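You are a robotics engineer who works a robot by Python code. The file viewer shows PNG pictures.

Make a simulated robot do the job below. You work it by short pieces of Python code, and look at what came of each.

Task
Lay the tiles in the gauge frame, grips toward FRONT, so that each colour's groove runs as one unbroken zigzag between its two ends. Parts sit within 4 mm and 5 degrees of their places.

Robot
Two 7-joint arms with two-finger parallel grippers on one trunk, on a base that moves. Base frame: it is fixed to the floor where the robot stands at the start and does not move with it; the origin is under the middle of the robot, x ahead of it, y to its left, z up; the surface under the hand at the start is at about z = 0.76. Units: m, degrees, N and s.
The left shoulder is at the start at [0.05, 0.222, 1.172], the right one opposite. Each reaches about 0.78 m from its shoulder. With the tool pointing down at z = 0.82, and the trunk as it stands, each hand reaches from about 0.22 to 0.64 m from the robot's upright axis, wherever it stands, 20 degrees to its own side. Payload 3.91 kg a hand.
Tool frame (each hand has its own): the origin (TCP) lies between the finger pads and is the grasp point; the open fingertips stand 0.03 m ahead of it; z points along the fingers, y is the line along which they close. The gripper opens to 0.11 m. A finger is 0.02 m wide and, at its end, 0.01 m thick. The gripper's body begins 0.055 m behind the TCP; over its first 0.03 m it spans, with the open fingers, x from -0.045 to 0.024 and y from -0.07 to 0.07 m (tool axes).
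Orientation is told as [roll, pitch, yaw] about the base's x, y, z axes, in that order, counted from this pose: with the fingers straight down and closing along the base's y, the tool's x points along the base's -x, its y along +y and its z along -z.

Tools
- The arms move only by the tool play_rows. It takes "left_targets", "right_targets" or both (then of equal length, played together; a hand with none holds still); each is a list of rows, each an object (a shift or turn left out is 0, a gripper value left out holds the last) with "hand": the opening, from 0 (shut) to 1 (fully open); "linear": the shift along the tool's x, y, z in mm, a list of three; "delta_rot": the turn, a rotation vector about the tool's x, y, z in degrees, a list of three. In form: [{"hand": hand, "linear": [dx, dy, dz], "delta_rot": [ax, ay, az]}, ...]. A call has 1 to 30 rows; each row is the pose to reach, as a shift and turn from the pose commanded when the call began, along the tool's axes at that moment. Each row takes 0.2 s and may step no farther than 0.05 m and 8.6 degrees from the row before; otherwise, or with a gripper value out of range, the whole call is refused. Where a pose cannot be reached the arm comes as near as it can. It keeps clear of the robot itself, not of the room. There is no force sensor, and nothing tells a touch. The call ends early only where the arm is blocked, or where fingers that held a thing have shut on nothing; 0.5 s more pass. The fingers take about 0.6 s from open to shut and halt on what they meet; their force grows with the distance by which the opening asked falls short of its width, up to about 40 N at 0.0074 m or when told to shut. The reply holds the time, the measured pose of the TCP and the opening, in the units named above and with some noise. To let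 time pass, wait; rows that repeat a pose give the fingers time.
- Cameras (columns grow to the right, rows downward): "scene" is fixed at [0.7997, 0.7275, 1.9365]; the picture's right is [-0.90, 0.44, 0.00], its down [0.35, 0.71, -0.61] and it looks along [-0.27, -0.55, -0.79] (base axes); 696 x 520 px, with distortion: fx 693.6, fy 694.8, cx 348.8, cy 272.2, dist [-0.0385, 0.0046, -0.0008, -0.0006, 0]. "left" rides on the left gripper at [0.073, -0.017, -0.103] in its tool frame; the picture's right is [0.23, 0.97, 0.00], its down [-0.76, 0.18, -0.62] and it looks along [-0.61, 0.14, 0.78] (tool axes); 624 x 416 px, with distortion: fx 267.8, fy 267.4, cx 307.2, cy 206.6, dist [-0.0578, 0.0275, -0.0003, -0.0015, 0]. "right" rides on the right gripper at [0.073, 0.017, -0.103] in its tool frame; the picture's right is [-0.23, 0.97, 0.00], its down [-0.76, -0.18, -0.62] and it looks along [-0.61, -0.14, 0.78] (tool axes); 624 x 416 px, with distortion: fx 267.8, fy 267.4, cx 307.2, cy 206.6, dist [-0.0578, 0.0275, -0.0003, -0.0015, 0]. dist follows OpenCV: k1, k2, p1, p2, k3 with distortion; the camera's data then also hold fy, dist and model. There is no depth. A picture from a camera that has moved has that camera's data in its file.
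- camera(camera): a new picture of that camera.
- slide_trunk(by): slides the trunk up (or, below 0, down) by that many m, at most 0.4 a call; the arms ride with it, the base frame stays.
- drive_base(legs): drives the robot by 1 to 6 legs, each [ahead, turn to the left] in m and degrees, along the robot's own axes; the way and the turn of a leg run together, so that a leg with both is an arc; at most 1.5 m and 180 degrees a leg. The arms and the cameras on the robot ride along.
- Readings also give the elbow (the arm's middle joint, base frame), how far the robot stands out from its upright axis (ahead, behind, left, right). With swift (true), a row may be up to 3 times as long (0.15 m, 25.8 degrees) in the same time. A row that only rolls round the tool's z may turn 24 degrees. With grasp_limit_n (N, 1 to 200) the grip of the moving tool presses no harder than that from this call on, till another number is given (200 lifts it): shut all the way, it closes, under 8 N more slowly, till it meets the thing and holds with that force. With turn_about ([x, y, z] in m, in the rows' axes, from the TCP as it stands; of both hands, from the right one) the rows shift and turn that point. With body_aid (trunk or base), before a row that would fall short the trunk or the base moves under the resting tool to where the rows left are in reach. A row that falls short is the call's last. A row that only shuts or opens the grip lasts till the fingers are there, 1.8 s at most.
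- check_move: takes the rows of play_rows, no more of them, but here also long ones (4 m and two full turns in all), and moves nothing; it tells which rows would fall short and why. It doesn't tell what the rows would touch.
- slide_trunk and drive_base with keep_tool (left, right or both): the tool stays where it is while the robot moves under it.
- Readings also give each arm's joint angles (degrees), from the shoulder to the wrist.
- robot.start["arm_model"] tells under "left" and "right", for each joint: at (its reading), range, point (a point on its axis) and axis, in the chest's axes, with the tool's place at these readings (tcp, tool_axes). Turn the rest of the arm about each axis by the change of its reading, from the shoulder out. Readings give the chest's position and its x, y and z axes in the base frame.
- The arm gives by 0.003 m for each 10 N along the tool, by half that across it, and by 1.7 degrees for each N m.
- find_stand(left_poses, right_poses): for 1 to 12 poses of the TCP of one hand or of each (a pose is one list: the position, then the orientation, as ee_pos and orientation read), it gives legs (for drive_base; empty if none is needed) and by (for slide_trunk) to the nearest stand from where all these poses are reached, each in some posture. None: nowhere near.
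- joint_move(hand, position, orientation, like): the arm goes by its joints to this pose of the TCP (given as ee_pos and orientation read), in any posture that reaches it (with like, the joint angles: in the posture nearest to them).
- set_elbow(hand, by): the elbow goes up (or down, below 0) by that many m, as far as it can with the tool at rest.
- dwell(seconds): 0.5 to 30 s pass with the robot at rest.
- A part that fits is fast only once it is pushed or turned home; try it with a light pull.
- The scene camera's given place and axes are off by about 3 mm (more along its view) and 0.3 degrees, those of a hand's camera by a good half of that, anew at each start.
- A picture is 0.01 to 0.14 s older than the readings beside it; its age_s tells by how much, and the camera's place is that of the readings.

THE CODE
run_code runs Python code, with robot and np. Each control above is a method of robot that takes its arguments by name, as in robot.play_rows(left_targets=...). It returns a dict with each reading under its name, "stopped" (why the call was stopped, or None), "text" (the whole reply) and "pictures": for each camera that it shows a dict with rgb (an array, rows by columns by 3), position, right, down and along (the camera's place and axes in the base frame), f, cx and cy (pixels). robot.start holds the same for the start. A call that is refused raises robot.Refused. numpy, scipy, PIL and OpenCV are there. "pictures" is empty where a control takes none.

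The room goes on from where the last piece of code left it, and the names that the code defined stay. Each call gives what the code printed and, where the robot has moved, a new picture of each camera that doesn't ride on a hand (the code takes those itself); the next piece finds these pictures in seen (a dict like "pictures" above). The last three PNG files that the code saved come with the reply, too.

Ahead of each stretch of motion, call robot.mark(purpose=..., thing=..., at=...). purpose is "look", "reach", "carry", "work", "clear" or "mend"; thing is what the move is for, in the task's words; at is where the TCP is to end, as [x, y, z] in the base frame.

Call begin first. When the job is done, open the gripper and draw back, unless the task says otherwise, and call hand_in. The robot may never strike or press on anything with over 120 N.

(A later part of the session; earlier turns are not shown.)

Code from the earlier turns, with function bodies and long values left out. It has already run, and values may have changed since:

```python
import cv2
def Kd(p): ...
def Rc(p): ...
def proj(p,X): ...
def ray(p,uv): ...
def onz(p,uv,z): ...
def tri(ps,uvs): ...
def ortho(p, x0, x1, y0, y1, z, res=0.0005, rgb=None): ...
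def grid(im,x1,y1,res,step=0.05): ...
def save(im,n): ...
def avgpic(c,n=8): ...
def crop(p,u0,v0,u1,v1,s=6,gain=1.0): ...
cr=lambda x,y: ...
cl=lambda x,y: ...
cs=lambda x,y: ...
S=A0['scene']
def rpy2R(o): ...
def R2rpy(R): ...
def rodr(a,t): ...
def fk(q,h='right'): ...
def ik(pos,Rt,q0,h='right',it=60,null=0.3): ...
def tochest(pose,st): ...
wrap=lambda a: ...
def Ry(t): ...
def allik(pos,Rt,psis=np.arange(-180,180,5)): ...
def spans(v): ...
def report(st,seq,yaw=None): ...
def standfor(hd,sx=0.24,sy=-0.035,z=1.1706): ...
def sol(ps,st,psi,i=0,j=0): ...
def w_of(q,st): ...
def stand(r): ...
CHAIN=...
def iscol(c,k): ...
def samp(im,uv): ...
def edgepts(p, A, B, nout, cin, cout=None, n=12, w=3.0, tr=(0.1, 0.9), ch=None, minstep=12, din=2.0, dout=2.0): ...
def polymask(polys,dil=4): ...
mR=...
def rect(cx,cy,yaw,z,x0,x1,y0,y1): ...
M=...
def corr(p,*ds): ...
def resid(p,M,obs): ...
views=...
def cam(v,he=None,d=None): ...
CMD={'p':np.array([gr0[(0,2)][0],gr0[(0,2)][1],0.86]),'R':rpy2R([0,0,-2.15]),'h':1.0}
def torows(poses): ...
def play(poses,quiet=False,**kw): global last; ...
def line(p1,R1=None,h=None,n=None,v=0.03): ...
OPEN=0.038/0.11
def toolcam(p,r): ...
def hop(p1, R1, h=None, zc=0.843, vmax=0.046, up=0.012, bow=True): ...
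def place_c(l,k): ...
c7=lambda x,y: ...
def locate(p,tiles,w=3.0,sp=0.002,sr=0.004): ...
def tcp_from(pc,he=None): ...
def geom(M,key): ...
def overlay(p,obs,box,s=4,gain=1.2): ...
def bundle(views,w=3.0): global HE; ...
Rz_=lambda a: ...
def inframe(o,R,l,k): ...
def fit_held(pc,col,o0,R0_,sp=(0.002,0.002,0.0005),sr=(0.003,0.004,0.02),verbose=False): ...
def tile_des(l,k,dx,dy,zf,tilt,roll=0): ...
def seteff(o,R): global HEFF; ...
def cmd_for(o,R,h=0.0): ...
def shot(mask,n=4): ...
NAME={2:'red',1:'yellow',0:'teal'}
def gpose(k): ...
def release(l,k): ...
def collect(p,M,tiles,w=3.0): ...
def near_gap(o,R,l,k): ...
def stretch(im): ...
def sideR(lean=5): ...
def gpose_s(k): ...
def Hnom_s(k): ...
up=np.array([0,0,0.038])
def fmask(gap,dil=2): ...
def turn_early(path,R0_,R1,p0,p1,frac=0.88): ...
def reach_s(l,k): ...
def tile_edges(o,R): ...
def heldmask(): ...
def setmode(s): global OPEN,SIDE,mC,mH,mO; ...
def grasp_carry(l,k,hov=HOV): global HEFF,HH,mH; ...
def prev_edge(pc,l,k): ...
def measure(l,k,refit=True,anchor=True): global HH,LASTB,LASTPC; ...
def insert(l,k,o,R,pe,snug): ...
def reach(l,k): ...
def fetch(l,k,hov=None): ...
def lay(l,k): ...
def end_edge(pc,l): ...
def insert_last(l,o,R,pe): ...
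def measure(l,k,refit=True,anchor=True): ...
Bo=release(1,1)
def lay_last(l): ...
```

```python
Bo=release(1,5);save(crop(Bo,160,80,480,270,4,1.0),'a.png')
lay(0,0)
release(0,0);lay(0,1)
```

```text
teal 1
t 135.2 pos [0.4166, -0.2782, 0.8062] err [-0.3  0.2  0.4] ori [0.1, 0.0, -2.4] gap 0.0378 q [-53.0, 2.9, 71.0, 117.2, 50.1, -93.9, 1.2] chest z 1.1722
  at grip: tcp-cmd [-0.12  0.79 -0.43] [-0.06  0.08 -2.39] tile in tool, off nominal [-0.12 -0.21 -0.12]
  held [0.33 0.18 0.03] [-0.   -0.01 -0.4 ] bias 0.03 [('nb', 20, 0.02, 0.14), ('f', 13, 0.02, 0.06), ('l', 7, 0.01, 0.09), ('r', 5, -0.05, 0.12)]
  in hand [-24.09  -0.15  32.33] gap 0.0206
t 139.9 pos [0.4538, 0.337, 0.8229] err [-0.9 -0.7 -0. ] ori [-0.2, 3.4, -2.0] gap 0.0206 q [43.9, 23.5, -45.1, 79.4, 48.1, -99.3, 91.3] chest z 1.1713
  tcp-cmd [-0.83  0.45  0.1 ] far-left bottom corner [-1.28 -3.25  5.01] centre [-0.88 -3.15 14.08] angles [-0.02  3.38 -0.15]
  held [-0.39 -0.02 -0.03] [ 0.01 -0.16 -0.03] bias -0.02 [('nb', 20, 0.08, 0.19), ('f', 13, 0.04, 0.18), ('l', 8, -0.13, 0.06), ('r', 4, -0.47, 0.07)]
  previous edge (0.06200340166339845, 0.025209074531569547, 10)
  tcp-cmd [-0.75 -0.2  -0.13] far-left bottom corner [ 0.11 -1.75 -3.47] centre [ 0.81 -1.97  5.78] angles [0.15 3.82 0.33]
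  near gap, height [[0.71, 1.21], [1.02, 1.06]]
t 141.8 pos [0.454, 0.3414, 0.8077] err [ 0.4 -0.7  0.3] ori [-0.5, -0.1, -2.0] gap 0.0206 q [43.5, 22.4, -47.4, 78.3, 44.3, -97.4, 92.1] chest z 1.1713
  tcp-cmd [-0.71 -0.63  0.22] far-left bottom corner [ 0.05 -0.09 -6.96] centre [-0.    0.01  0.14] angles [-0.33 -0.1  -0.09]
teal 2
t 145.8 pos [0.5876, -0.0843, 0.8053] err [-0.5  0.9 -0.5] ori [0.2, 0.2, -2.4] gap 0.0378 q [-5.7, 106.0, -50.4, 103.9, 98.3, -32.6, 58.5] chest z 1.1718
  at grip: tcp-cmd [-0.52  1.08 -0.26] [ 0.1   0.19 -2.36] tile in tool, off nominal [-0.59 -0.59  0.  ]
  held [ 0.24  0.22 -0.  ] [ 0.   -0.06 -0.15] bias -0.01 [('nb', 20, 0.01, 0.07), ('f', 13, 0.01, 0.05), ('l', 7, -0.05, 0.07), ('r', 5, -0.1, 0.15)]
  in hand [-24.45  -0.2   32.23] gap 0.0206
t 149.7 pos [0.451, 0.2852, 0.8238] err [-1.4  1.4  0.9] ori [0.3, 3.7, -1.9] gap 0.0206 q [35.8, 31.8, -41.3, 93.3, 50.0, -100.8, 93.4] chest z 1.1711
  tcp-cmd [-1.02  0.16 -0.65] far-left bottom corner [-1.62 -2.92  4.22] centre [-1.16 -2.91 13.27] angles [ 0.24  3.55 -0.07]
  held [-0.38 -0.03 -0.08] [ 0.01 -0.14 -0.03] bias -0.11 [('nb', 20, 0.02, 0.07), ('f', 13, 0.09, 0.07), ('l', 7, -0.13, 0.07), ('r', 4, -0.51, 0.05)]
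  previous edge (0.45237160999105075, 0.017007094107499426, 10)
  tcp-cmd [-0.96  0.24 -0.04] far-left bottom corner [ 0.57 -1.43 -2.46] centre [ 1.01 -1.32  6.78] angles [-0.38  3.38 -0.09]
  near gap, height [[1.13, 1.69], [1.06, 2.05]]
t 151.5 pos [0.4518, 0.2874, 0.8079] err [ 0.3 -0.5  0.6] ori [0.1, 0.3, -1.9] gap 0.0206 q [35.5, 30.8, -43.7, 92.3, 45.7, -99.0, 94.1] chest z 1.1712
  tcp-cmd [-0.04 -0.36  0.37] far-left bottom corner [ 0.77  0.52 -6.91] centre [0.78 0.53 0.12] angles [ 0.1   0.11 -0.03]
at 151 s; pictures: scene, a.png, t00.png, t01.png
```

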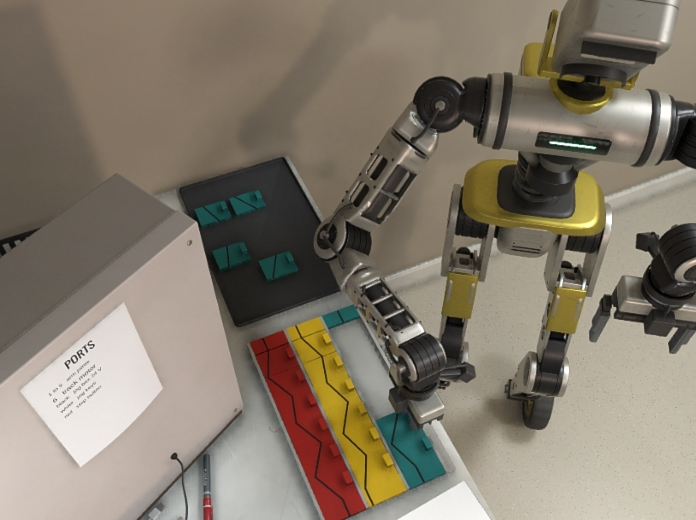

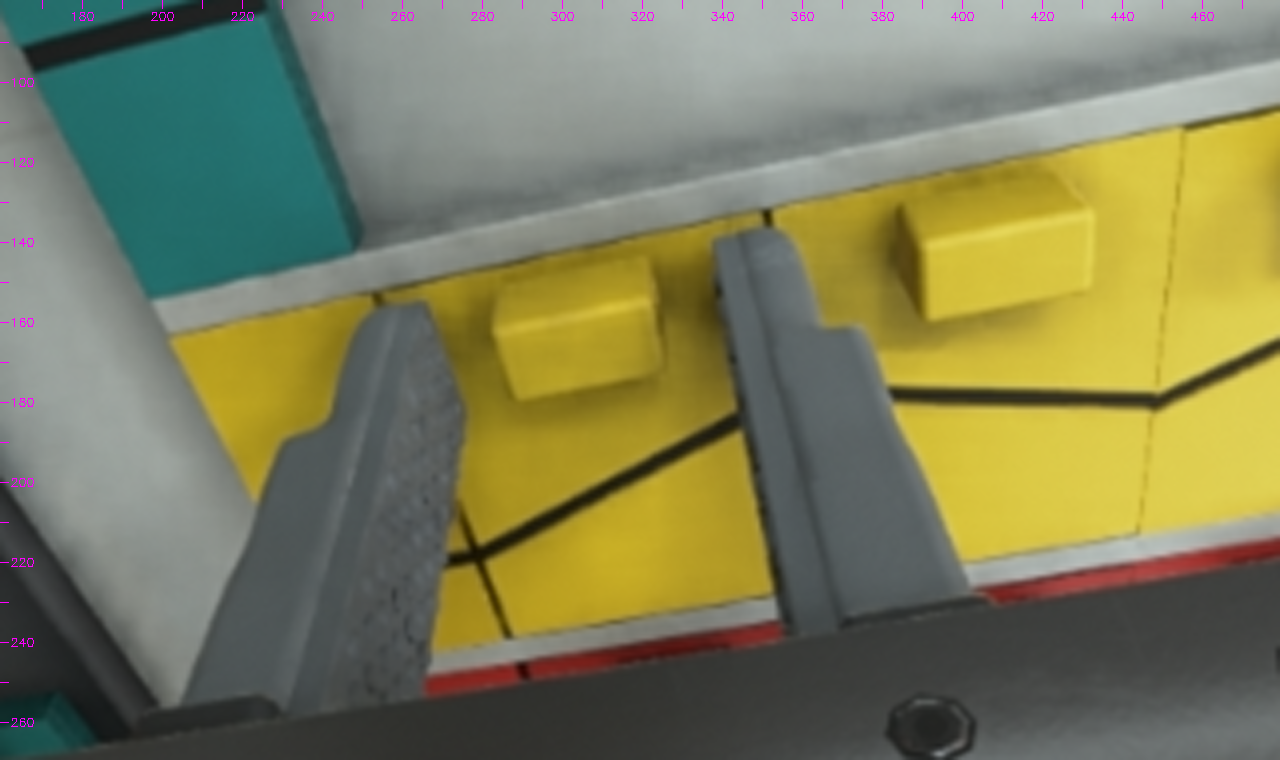

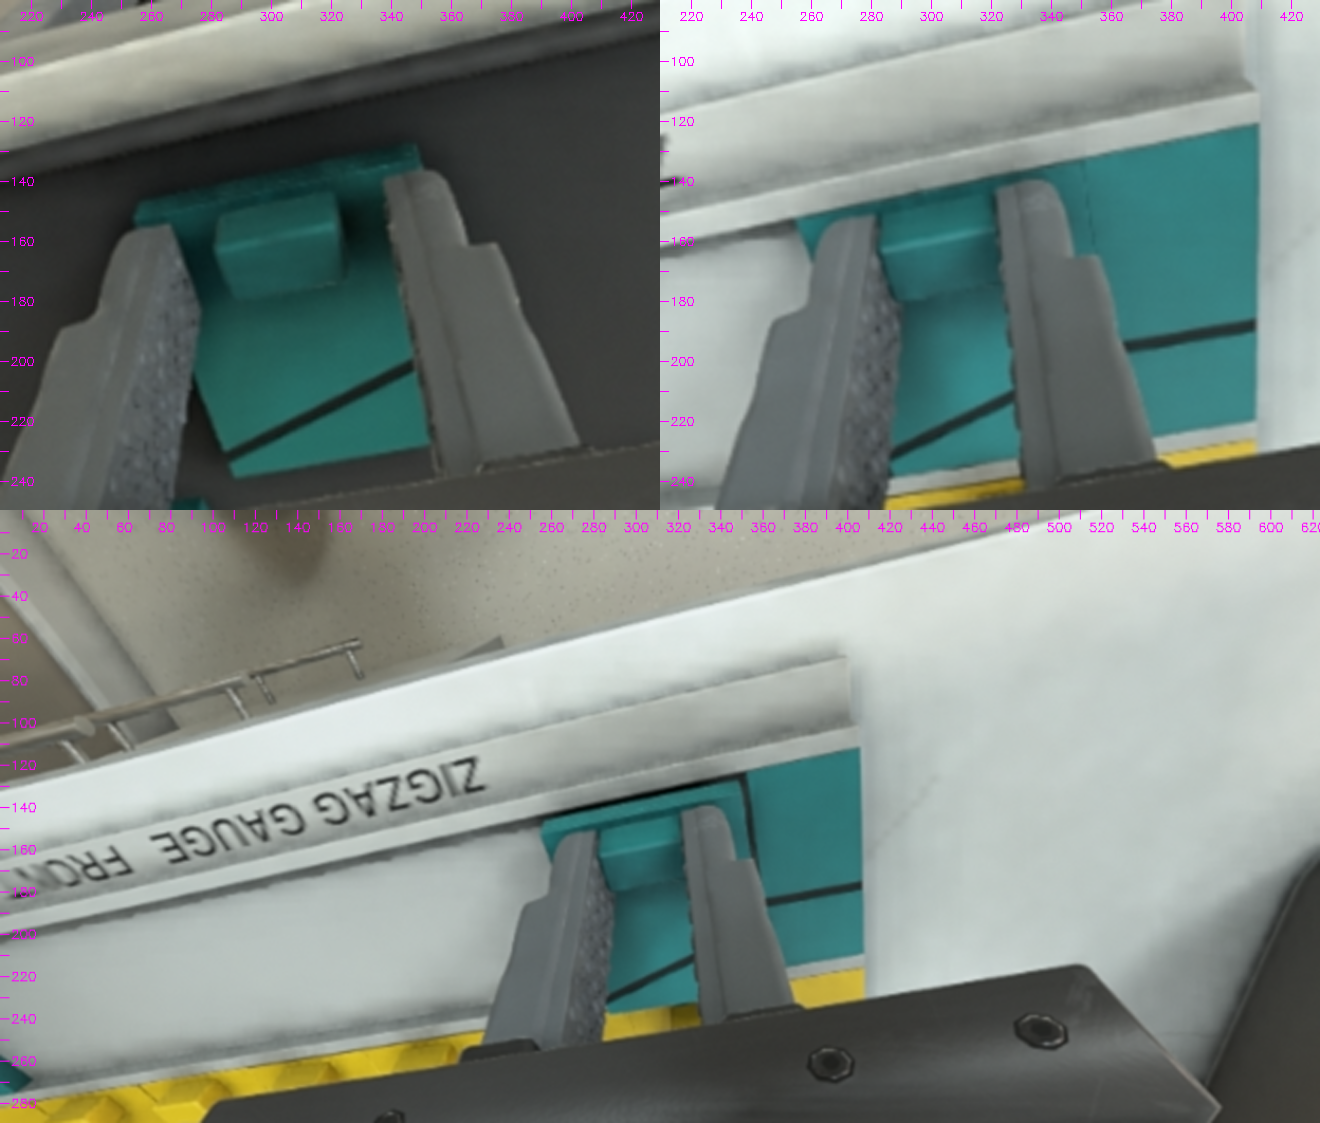

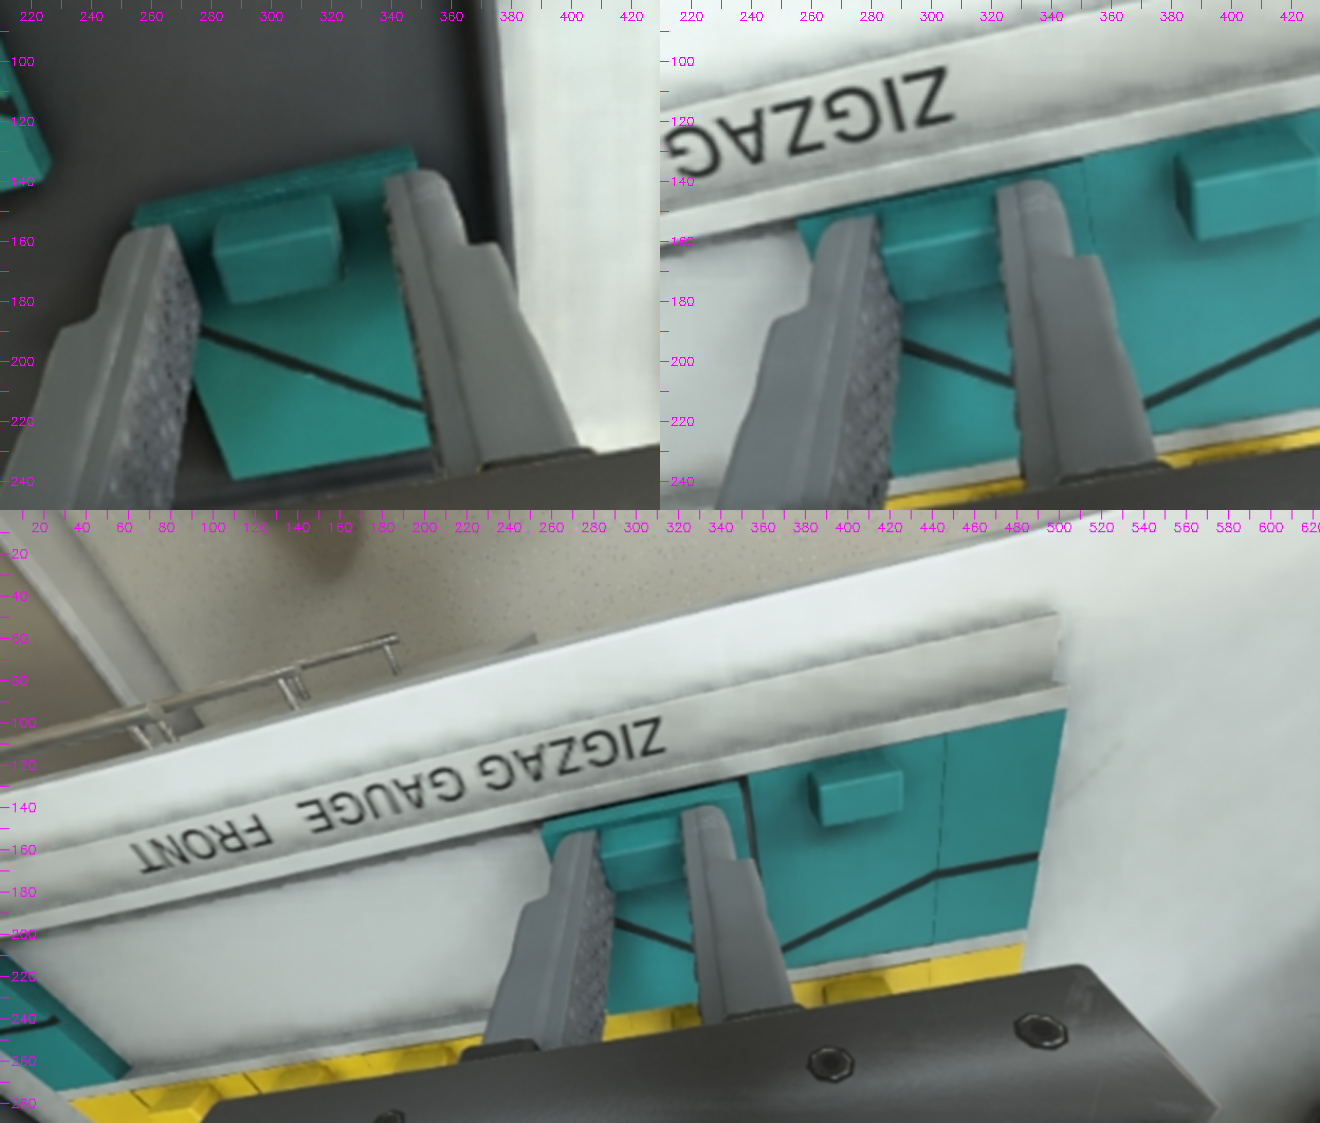

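```python
release(0,1);lay(0,2)
release(0,2);lay(0,3)
release(0,3);lay(0,4)
```

```text
teal 3
t 156.2 pos [0.497, -0.3476, 0.8055] err [ 0.7  0.3 -0.3] ori [0.1, -0.1, -2.4] gap 0.0376 q [-15.9, 108.6, -96.9, 93.1, 55.6, 27.7, 91.4] chest z 1.1715
  at grip: tcp-cmd [ 0.29  1.14 -0.93] [ 0.14  0.09 -2.32] tile in tool, off nominal [ 0.28 -0.72 -0.63]
  held [0.44 0.22 0.02] [-0.   -0.1  -0.26] bias 0.02 [('nb', 20, 0.01, 0.07), ('f', 13, 0.03, 0.06), ('l', 8, -0.07, 0.08), ('r', 5, -0.13, 0.05)]
  in hand [-23.54  -0.21  32.47] gap 0.0209
t 161.4 pos [0.4517, 0.2291, 0.8229] err [ 0.5 -0.9 -0.1] ori [0.4, 3.8, -1.6] gap 0.0209 q [30.3, 42.2, -41.2, 104.3, 54.8, -98.3, 96.4] chest z 1.1713
  tcp-cmd [-0.38  0.   -0.06] far-left bottom corner [-1.05 -2.67  4.74] centre [-0.56 -2.68 13.83] angles [ 0.25  3.62 -0.04]
  held [-0.3  -0.06 -0.06] [ 0.01 -0.18 -0.28] bias -0.07 [('nb', 20, 0.03, 0.12), ('f', 13, 0.07, 0.15), ('l', 8, -0.21, 0.12), ('r', 5, -0.34, 0.07)]
  previous edge (0.7691778366928846, 0.03531277898216095, 10)
  tcp-cmd [-0.33 -0.29 -0.5 ] far-left bottom corner [ 0.7  -1.27 -3.21] centre [ 1.1  -1.19  5.79] angles [-0.03  3.26 -0.12]
  near gap, height [[1.25, 0.79], [1.14, 0.81]]
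t 163.3 pos [0.4494, 0.2337, 0.8077] err [-0.3 -0.8 -0.2] ori [-0.1, 0.3, -1.8] gap 0.0209 q [30.1, 40.7, -43.9, 103.4, 49.8, -97.3, 97.4] chest z 1.1713
  tcp-cmd [ 0.07 -0.91 -0.17] far-left bottom corner [ 0.19  0.65 -7.19] centre [ 0.22  0.66 -0.01] angles [-0.21  0.13  0.02]
teal 4
t 167.0 pos [0.5028, -0.1485, 0.805] err [-1.1  0.2 -0.8] ori [0.1, 0.0, -2.7] gap 0.0376 q [-8.4, 115.2, -69.1, 118.7, 73.3, -10.9, 82.4] chest z 1.1713
  at grip: tcp-cmd [-0.45  0.34 -1.28] [ 0.16  0.07 -2.63] tile in tool, off nominal [-0.42  0.23 -0.96]
  held [ 0.34 -0.57  0.04] [ 0.   -0.03 -0.21] bias 0.06 [('nb', 20, 0.02, 0.11), ('f', 13, 0.04, 0.05), ('l', 7, -0.01, 0.06), ('r', 5, -0.04, 0.11)]
  in hand [-24.57  -0.05  31.76] gap 0.0205
t 170.7 pos [0.4483, 0.1771, 0.8232] err [0.2 0.9 0.8] ori [0.5, 3.6, -2.0] gap 0.0205 q [18.8, 49.1, -33.5, 113.9, 55.0, -97.0, 96.1] chest z 1.1718
  tcp-cmd [-0.3   1.19 -0.79] far-left bottom corner [-1.09 -0.78  4.13] centre [-0.49 -0.97 13.12] angles [0.37 3.56 0.23]
  held [-0.3  -0.18 -0.03] [ 0.01 -0.15 -0.11] bias -0.03 [('nb', 20, 0.03, 0.12), ('f', 13, 0.1, 0.11), ('l', 7, -0.11, 0.08), ('r', 4, -0.73, 0.06)]
  previous edge (1.7349546924995898, 0.04665648007324774, 10)
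  tcp-cmd [-0.27  0.56 -0.27] far-left bottom corner [ 0.74 -0.94 -2.36] centre [ 1.07 -0.73  6.76] angles [-0.24  3.28 -0.28]
  near gap, height [[1.3, 1.66], [1.04, 1.9]]
t 172.7 pos [0.4465, 0.1804, 0.8072] err [-0.1 -0.1  0.2] ori [0.2, 0.4, -2.2] gap 0.0205 q [18.6, 47.7, -36.0, 113.3, 49.8, -96.1, 97.3] chest z 1.1718
  tcp-cmd [ 0.26 -0.59  0.07] far-left bottom corner [ 0.19  1.21 -7.36] centre [ 0.21  1.23 -0.14] angles [ 0.1   0.44 -0.06]
teal 5
t 177.3 pos [0.5783, -0.3507, 0.8051] err [ 0.2  0.4 -0.7] ori [0.0, -0.1, -2.2] gap 0.0377 q [52.9, 113.0, -124.4, 75.7, 142.8, -34.7, -15.7] chest z 1.1713
  at grip: tcp-cmd [-0.11  0.61 -0.66] [ 0.05  0.09 -2.21] tile in tool, off nominal [-0.1  -0.17 -0.36]
  held [ 0.33 -0.26  0.03] [ 0.   -0.1  -0.42] bias 0.04 [('nb', 20, 0.03, 0.08), ('f', 13, 0.07, 0.04), ('l', 8, -0.05, 0.06), ('r', 5, -0.12, 0.09)]
  in hand [-23.93  -0.09  32.4 ] gap 0.0207
t 181.5 pos [0.4465, 0.1223, 0.8237] err [-0.3 -0.2  0.7] ori [0.0, 3.5, -1.8] gap 0.0207 q [-62.1, 131.7, 14.9, 121.5, 82.0, -33.7, 118.7] chest z 1.1725
  tcp-cmd [-0.7   1.21 -0.26] far-left bottom corner [-1.47 -0.62  4.57] centre [-0.86 -0.78 13.67] angles [0.06 3.51 0.25]
  held [-0.13 -0.07 -0.01] [ 0.   -0.17 -0.12] bias -0.01 [('nb', 20, 0.05, 0.09), ('f', 13, 0.09, 0.08), ('l', 8, -0.12, 0.05), ('r', 5, -0.38, 0.1)]
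  previous edge (2.220278561185721, 0.03472023317472872, 10)
  tcp-cmd [-0.51  0.32  0.19] far-left bottom corner [ 0.72 -0.51 -2.57] centre [ 1.09 -0.35  6.56] angles [ 0.05  3.54 -0.28]
  near gap, height [[1.3, 1.77], [1.03, 1.73]]
t 183.4 pos [0.4463, 0.1268, 0.8062] err [ 0.8 -0.4 -1. ] ori [-0.3, -0.1, -2.0] gap 0.0207 q [-66.9, 134.5, 17.1, 121.0, 72.4, -34.7, 129.6] chest z 1.1725
  tcp-cmd [-0.03 -0.1  -0.  ] far-left bottom corner [ 0.44  2.23 -7.55] centre [ 0.44  2.25 -0.43] angles [-0.31 -0.05  0.02]
at 183 s; pictures: scene, t02.png, t03.png, t04.png
```

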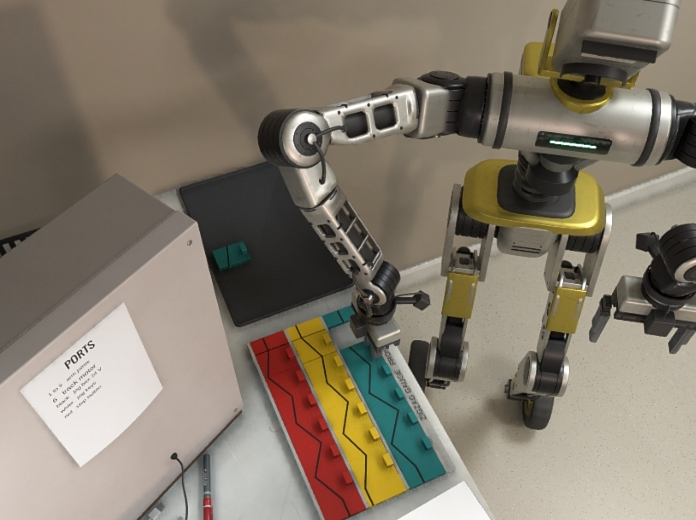

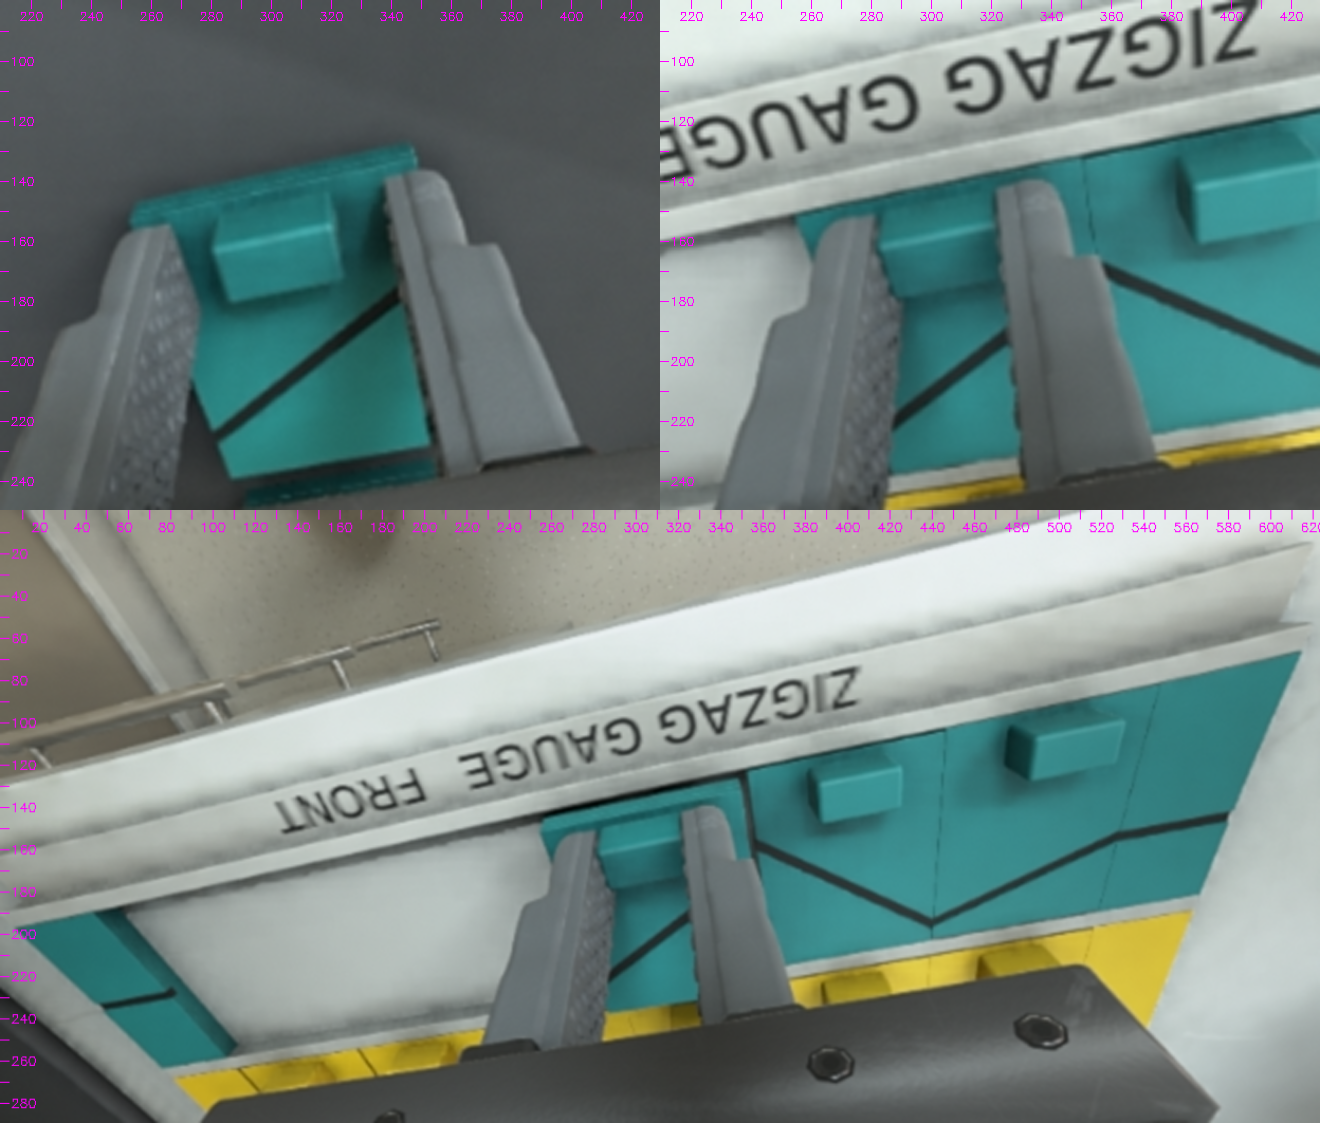

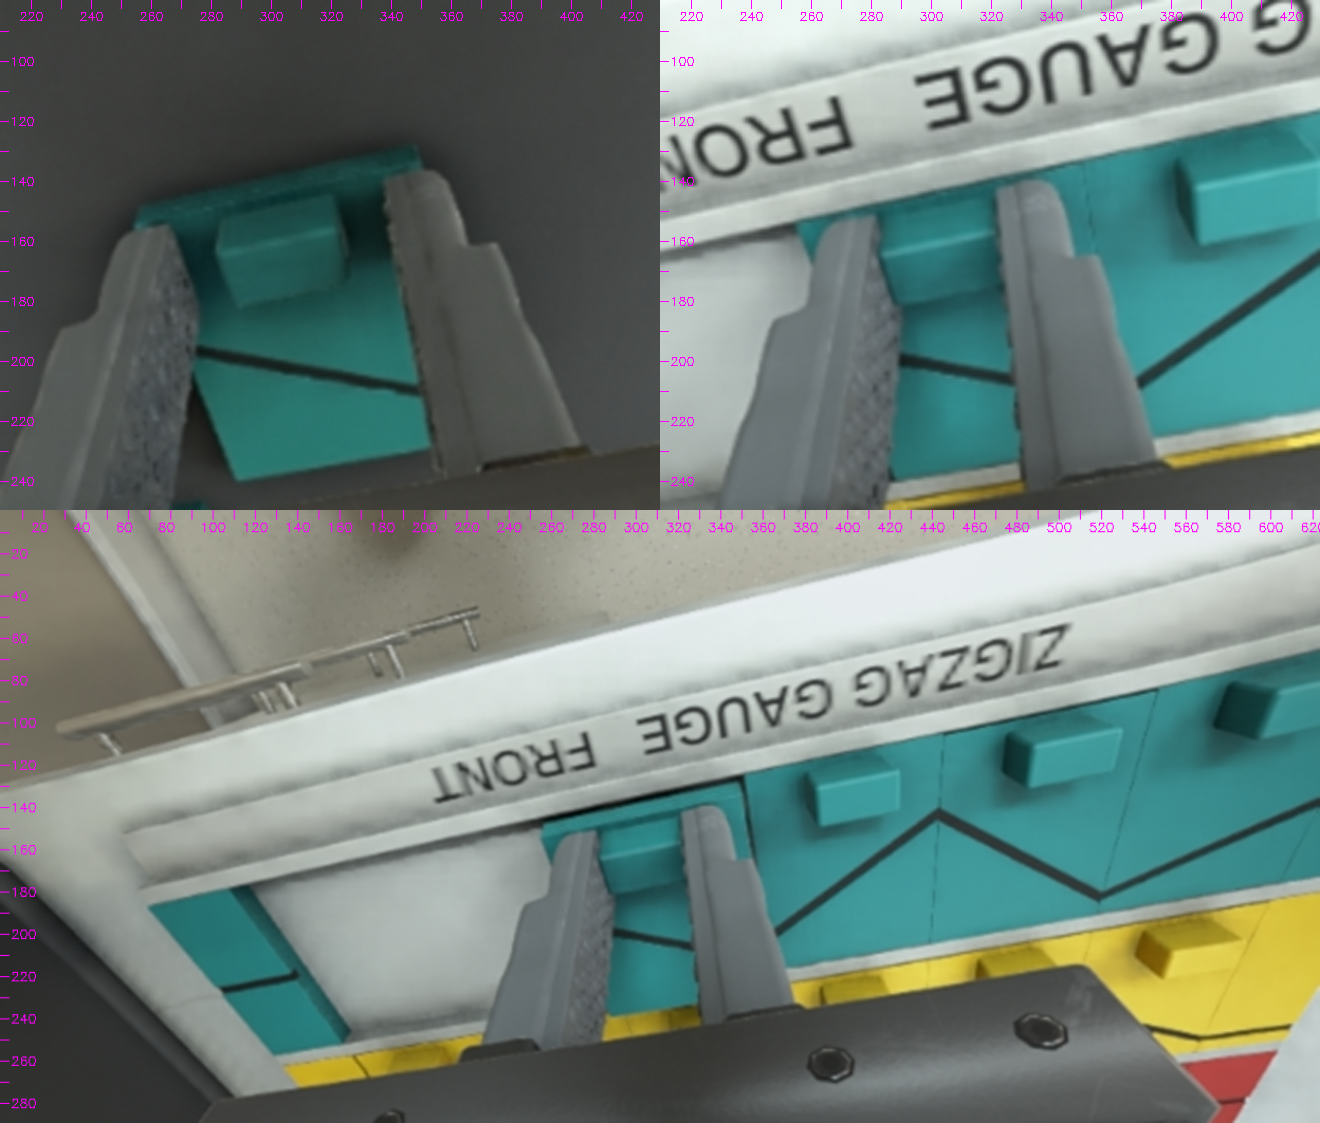

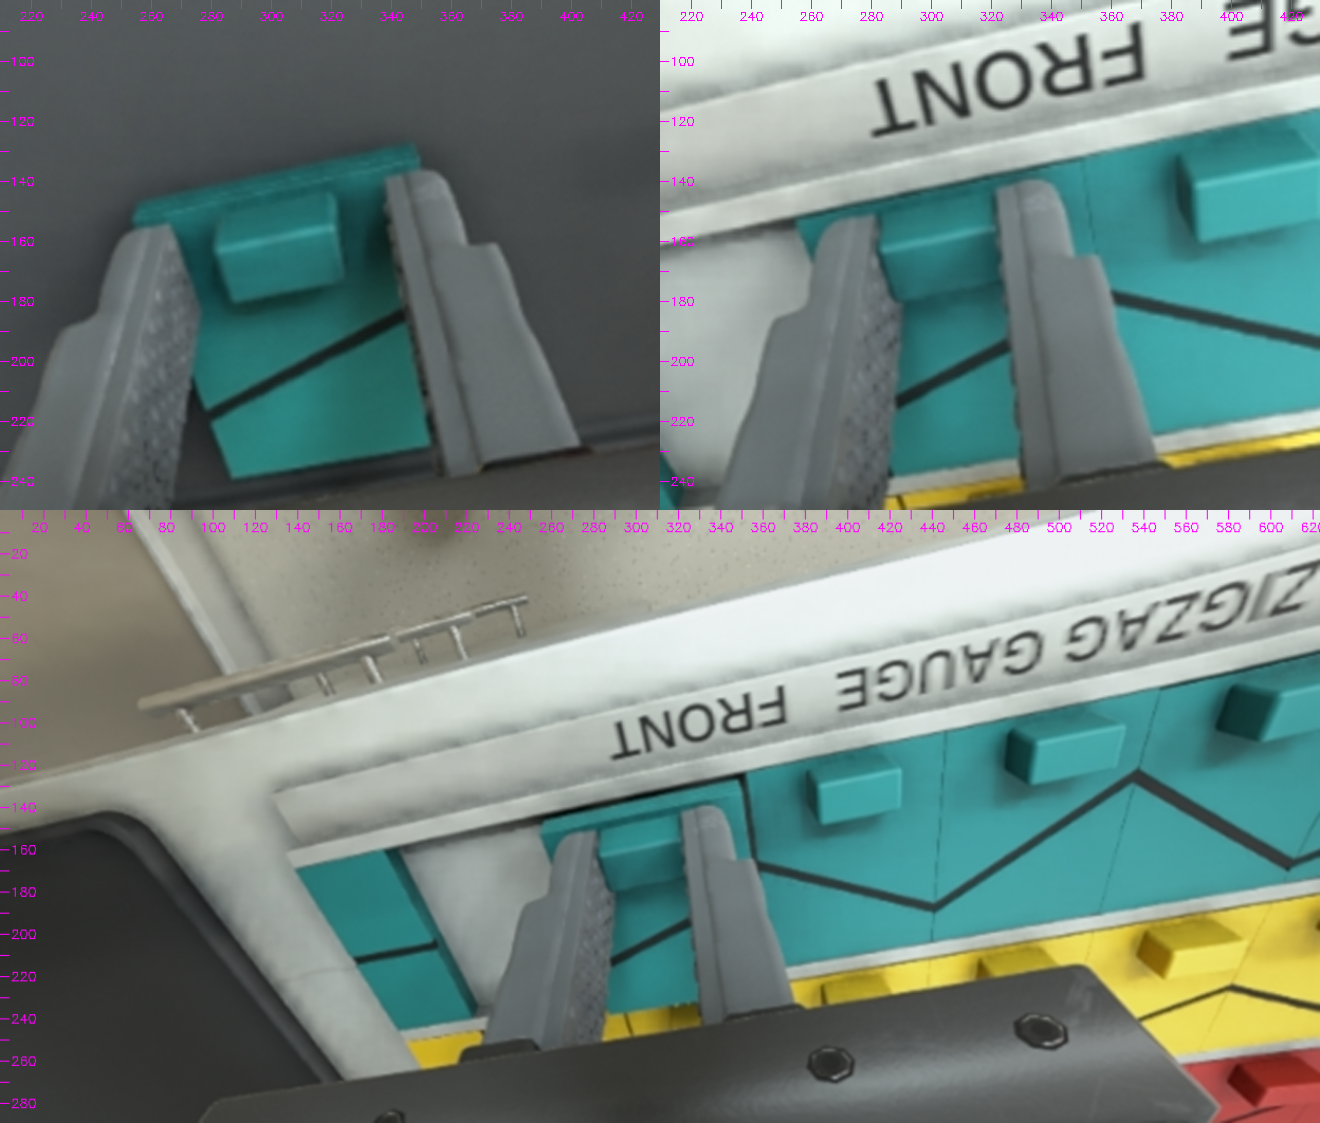

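```python
p,R=gpose(CHAIN[0][5]);a=cmd_for(*tile_des(0,5,-0.6,-1,4.8,3,3));b=cmd_for(*tile_des(0,5,0,1,-7,0))
ps=[(CMD['p']+up,CMD['R'],0),(p+up,R,0),(p,R,0),(p+up,R,0),(a[0]+up*.6,a[1],0),a,b]
t=robot.check_move(right_targets=torows(ps))['text'];print(t);assert 'every row is in reach' in t
release(0,4);lay_last(0)
```

```text
every row is in reach
teal 6
t 187.2 pos [0.5829, -0.2183, 0.8064] err [-0.4  0.   0.6] ori [0.1, 0.0, -2.2] gap 0.0377 q [15.3, 110.5, -86.9, 96.0, 127.9, -23.3, 16.9] chest z 1.172
  at grip: tcp-cmd [-0.94  0.5  -0.67] [ 0.02  0.08 -2.26] tile in tool, off nominal [-0.93  0.01 -0.36]
  held [ 1.16 -0.38  0.11] [-0.01 -0.07  0.23] bias 0.14 [('nb', 20, 0.01, 0.07), ('f', 12, 0.05, 0.07), ('l', 7, -0.02, 0.05), ('r', 5, -0.1, 0.16)]
  in hand [-24.75   0.12  32.28] gap 0.0207
t 190.7 pos [0.4441, 0.072, 0.8232] err [ 0.4  0.4 -0.6] ori [-2.6, 3.2, -2.6] gap 0.0207 q [-55.6, 131.9, 2.3, 127.2, 75.6, -29.6, 123.1] chest z 1.172
  tcp-cmd [-0.47  0.32 -0.8 ] far-left bottom corner [-1.07 -0.5   4.12] centre [-0.59 -0.13 14.22] angles [-2.7   3.01  0.05]
  held [-0.15 -0.13  0.09] [ 0.   -0.04 -0.09] bias 0.15 [('nb', 20, 0.02, 0.37), ('f', 13, 0.02, 0.12), ('l', 7, 0.02, 0.08)]
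  previous edge (2.429849775914339, 0.017156662315321647, 10)
  tcp-cmd [-0.67  0.25 -0.12] far-left bottom corner [ 0.03  1.28 -1.92] centre [0.55 1.74 8.54] angles [-3.19  3.23  0.05]
  near gap, height [[0.58, 2.03], [0.72, 5.04]] None
t 192.6 pos [0.4436, 0.0724, 0.8083] err [0.9 0.8 0.9] ori [0.2, -0.1, -2.5] gap 0.0207 q [-60.7, 128.5, 5.2, 127.6, 59.5, -32.1, 135.4] chest z 1.1728
  tcp-cmd [ 0.3   1.01 -0.12] far-left bottom corner [ 0.84  2.27 -7.14] centre [ 0.89  2.17 -0.24] angles [ 0.07 -0.1   0.14]
at 193 s; pictures: scene, t05.png
```

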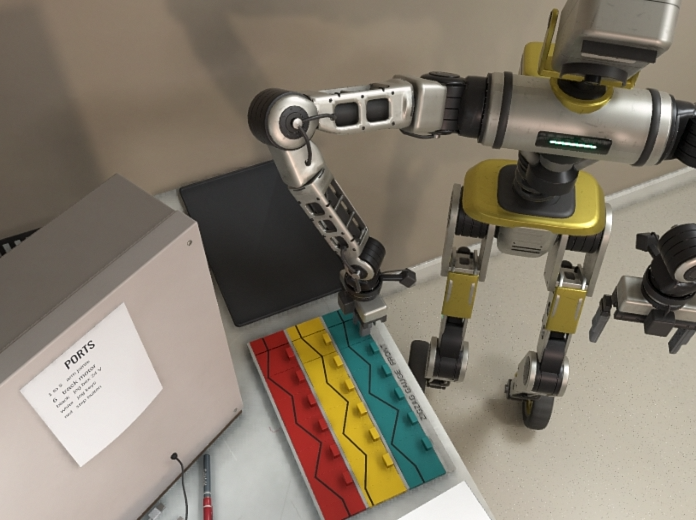

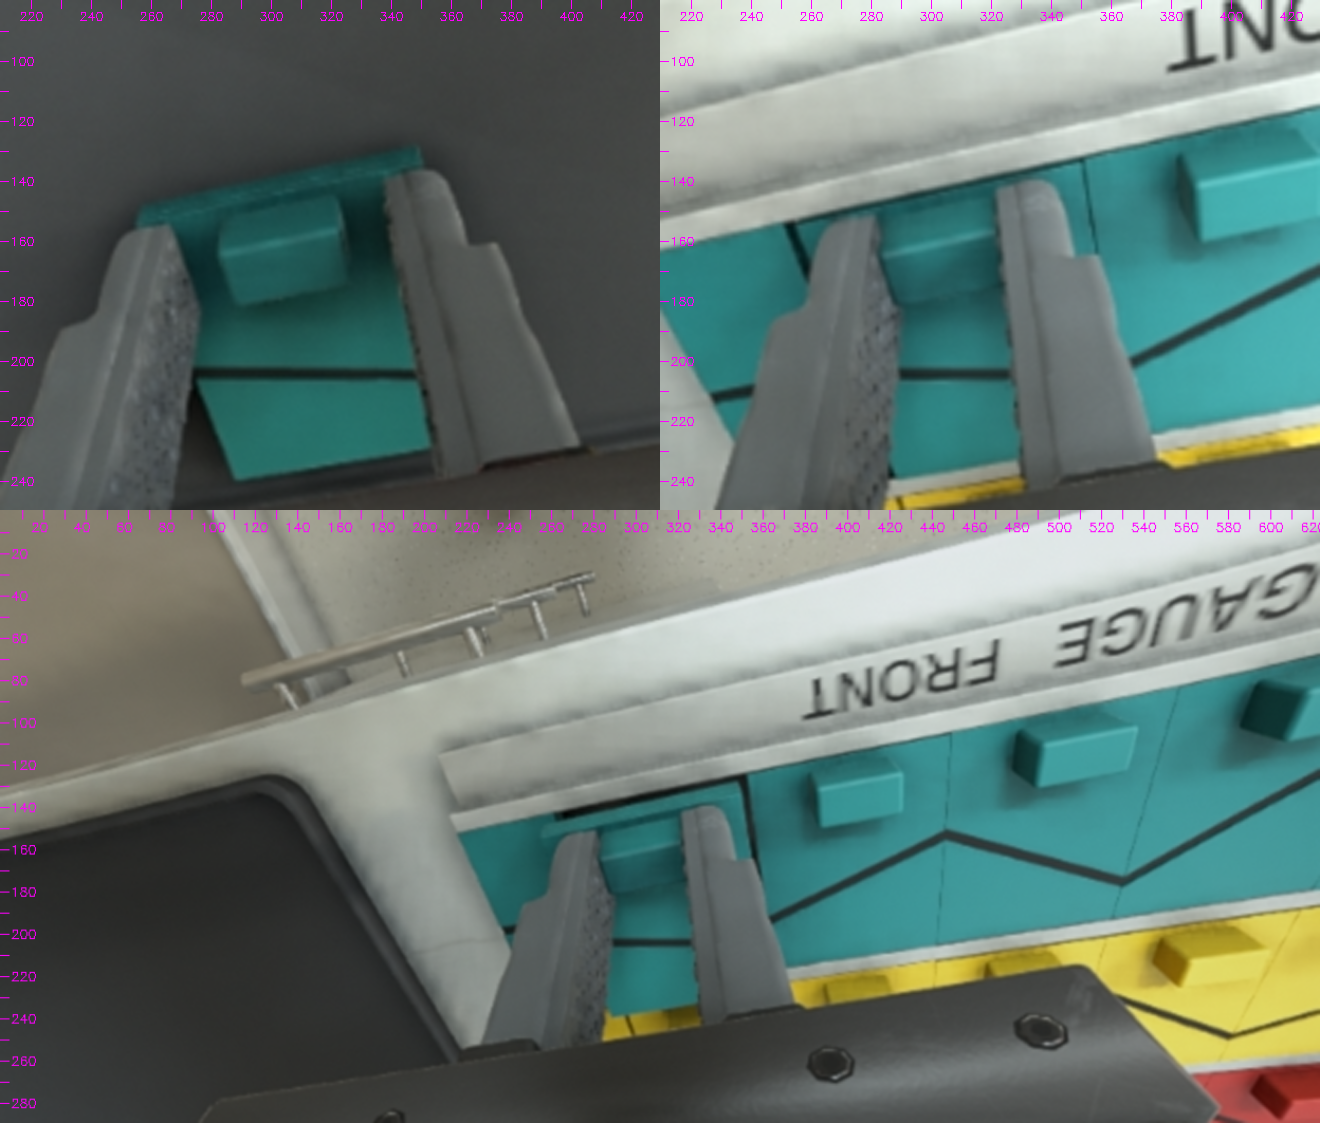

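```python
release(0,5)
p0=CMD['p'].copy();p3=np.array([0.50,-0.10,0.95]);p1=p0+[0,0,0.09];p2=np.array([0.49,0.02,0.94])
path=[]
for u in np.arange(1,13)/12:
    s=u*u*(3-2*u);p=(1-s)**3*p0+3*(1-s)**2*s*p1+3*(1-s)*s*s*p2+s**3*p3
    path.append((p,CMD['R'],1.0 if p[2]>0.85 else OPEN))
t=robot.check_move(right_targets=torows(path))['text'];print(t);assert 'every row is in reach' in t
robot.mark(purpose='clear',thing='teal tile 6',at=p3.tolist())
play(path)
Sn=avgpic('scene',6);Sc2=corr(Sn,views[7]['d']);res=0.0003
save(np.clip(ortho(Sc2,0.40,0.69,-0.02,0.42,M['fz'],res)*1.2,0,255),'a.png')
B=shot(mR);save(cv2.resize(B['rgb'],None,fx=2,fy=2,interpolation=cv2.INTER_CUBIC),'b.png')
save(np.hstack([S['rgb'],Sn['rgb']]),'c.png')
```

```text
every row is in reach
t 195.9 pos [0.4993, -0.0988, 0.9494] err [-0.7  1.2 -0.6] ori [0.0, -0.2, -2.5] gap 0.11 q [14.8, 138.6, -65.4, 133.8, 111.0, -32.2, 52.9] chest z 1.1722
at 196 s; pictures: scene, a.png, b.png, c.png
```

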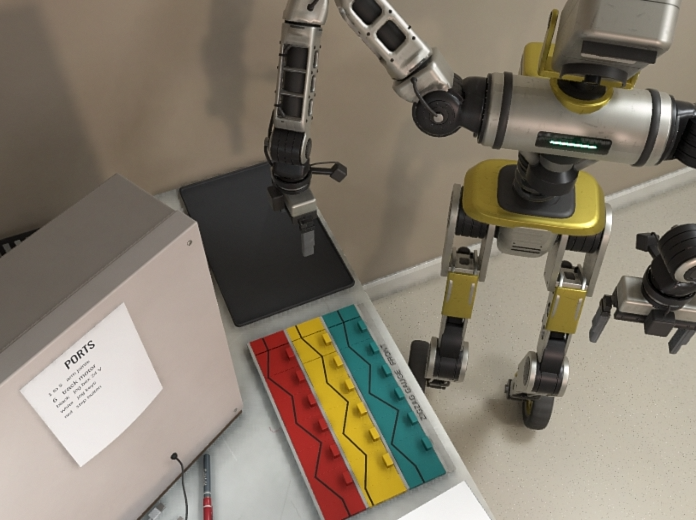

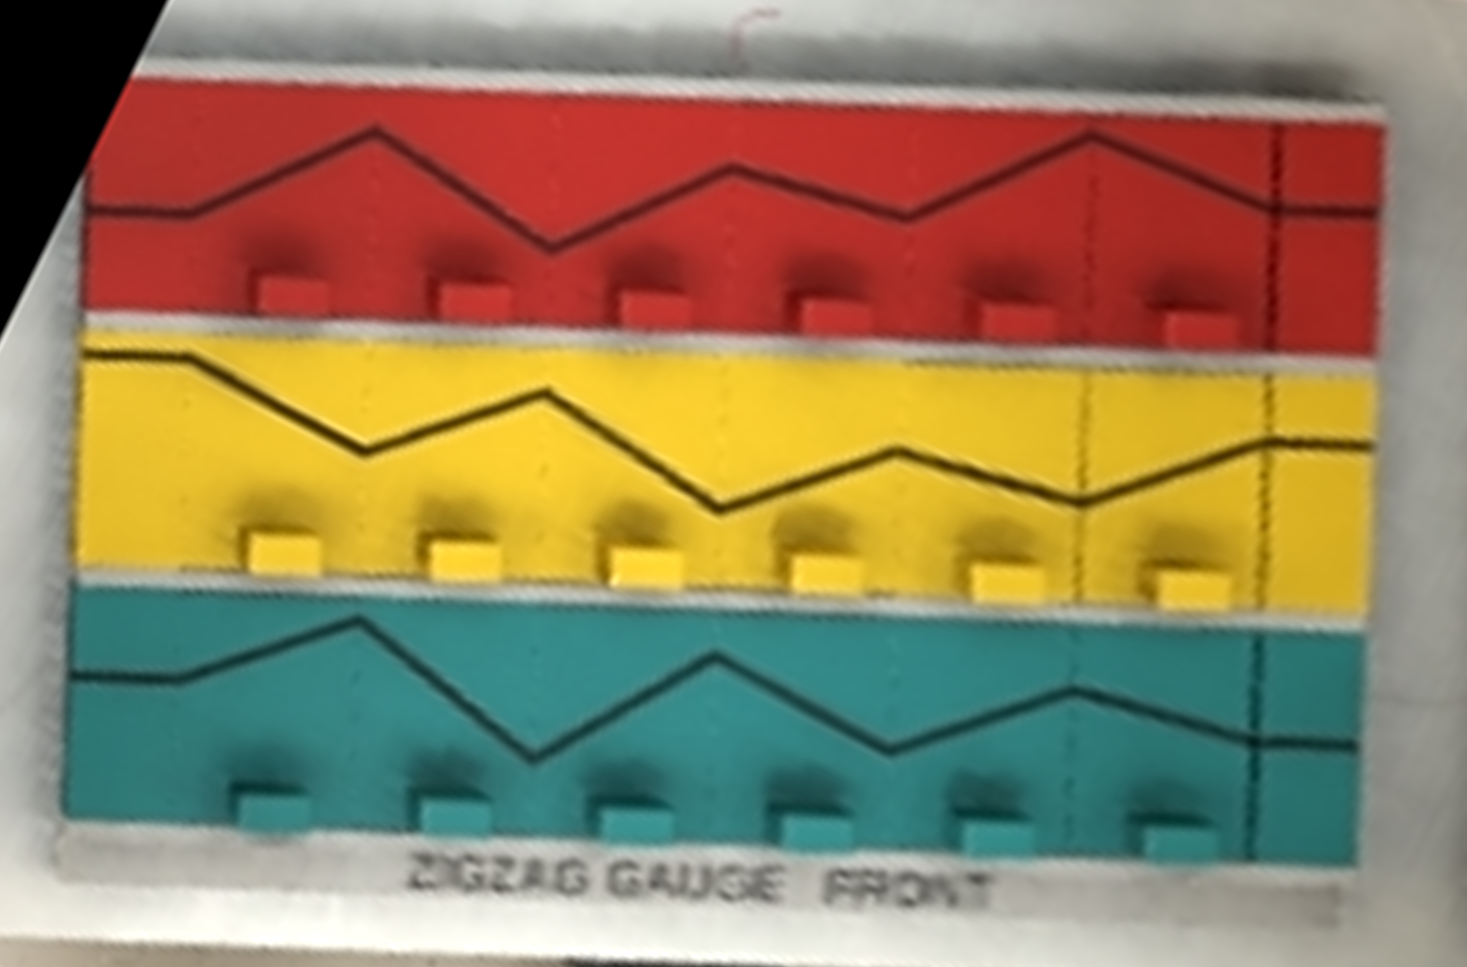

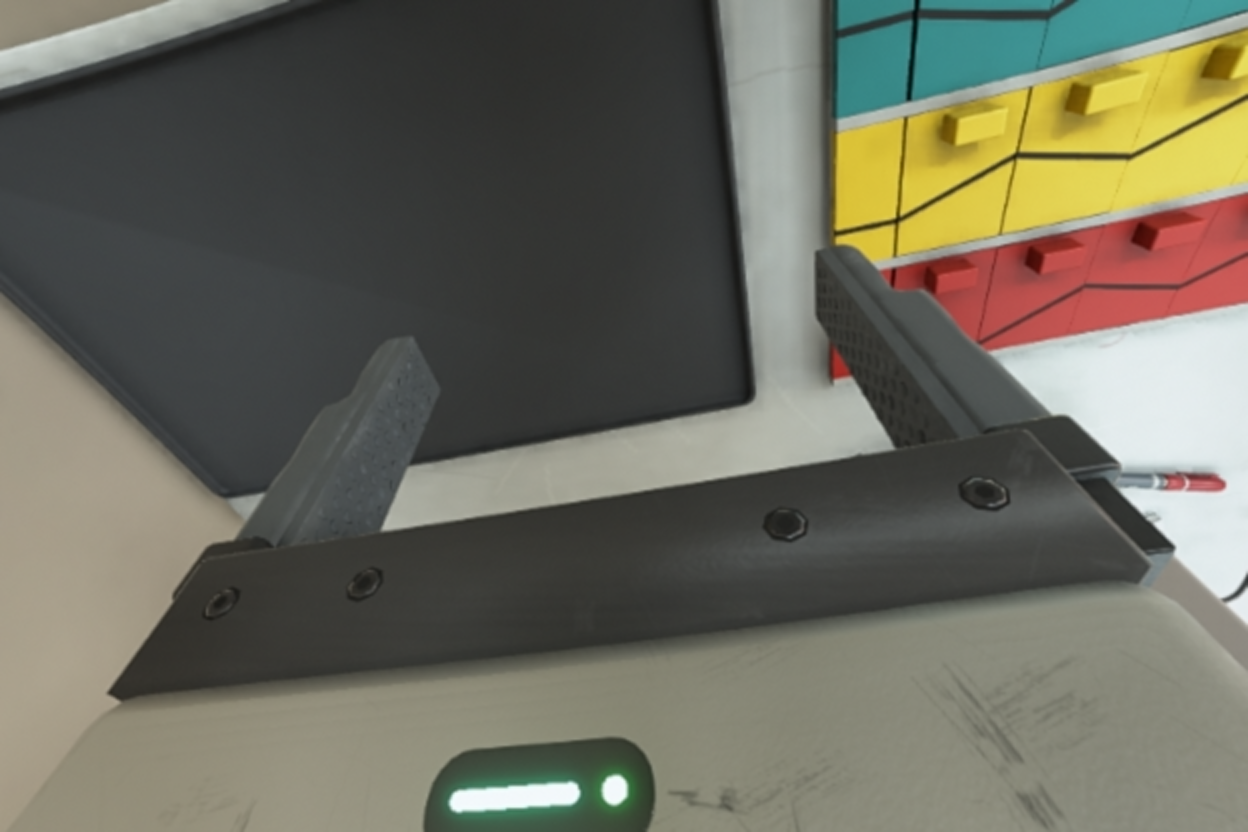

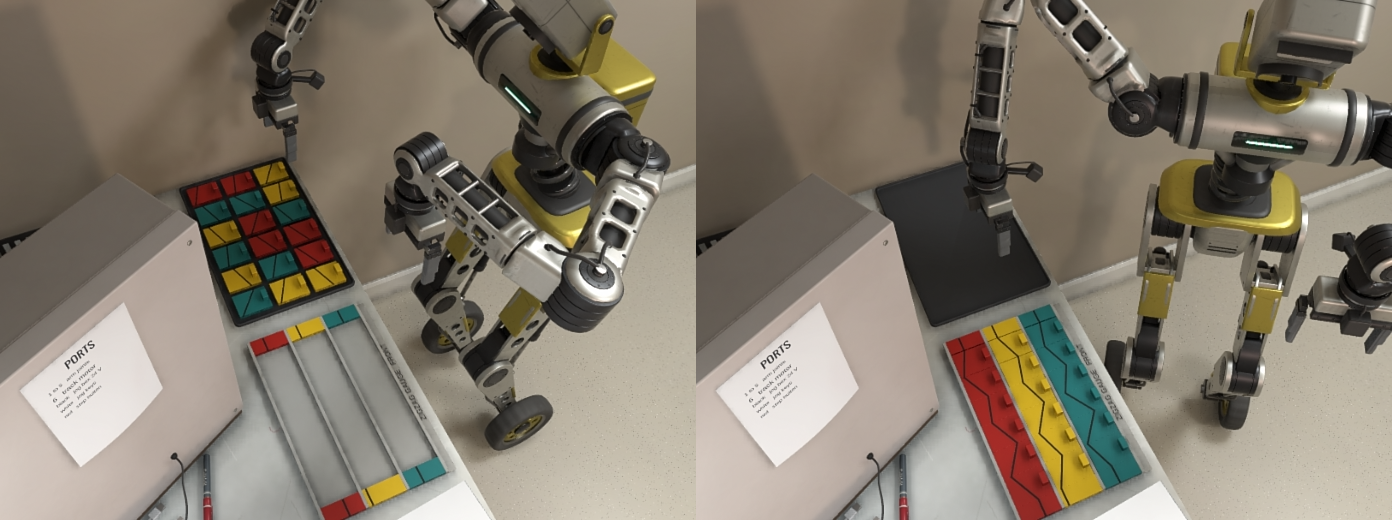

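Request:
hand_in()

```text
Handed in.
```

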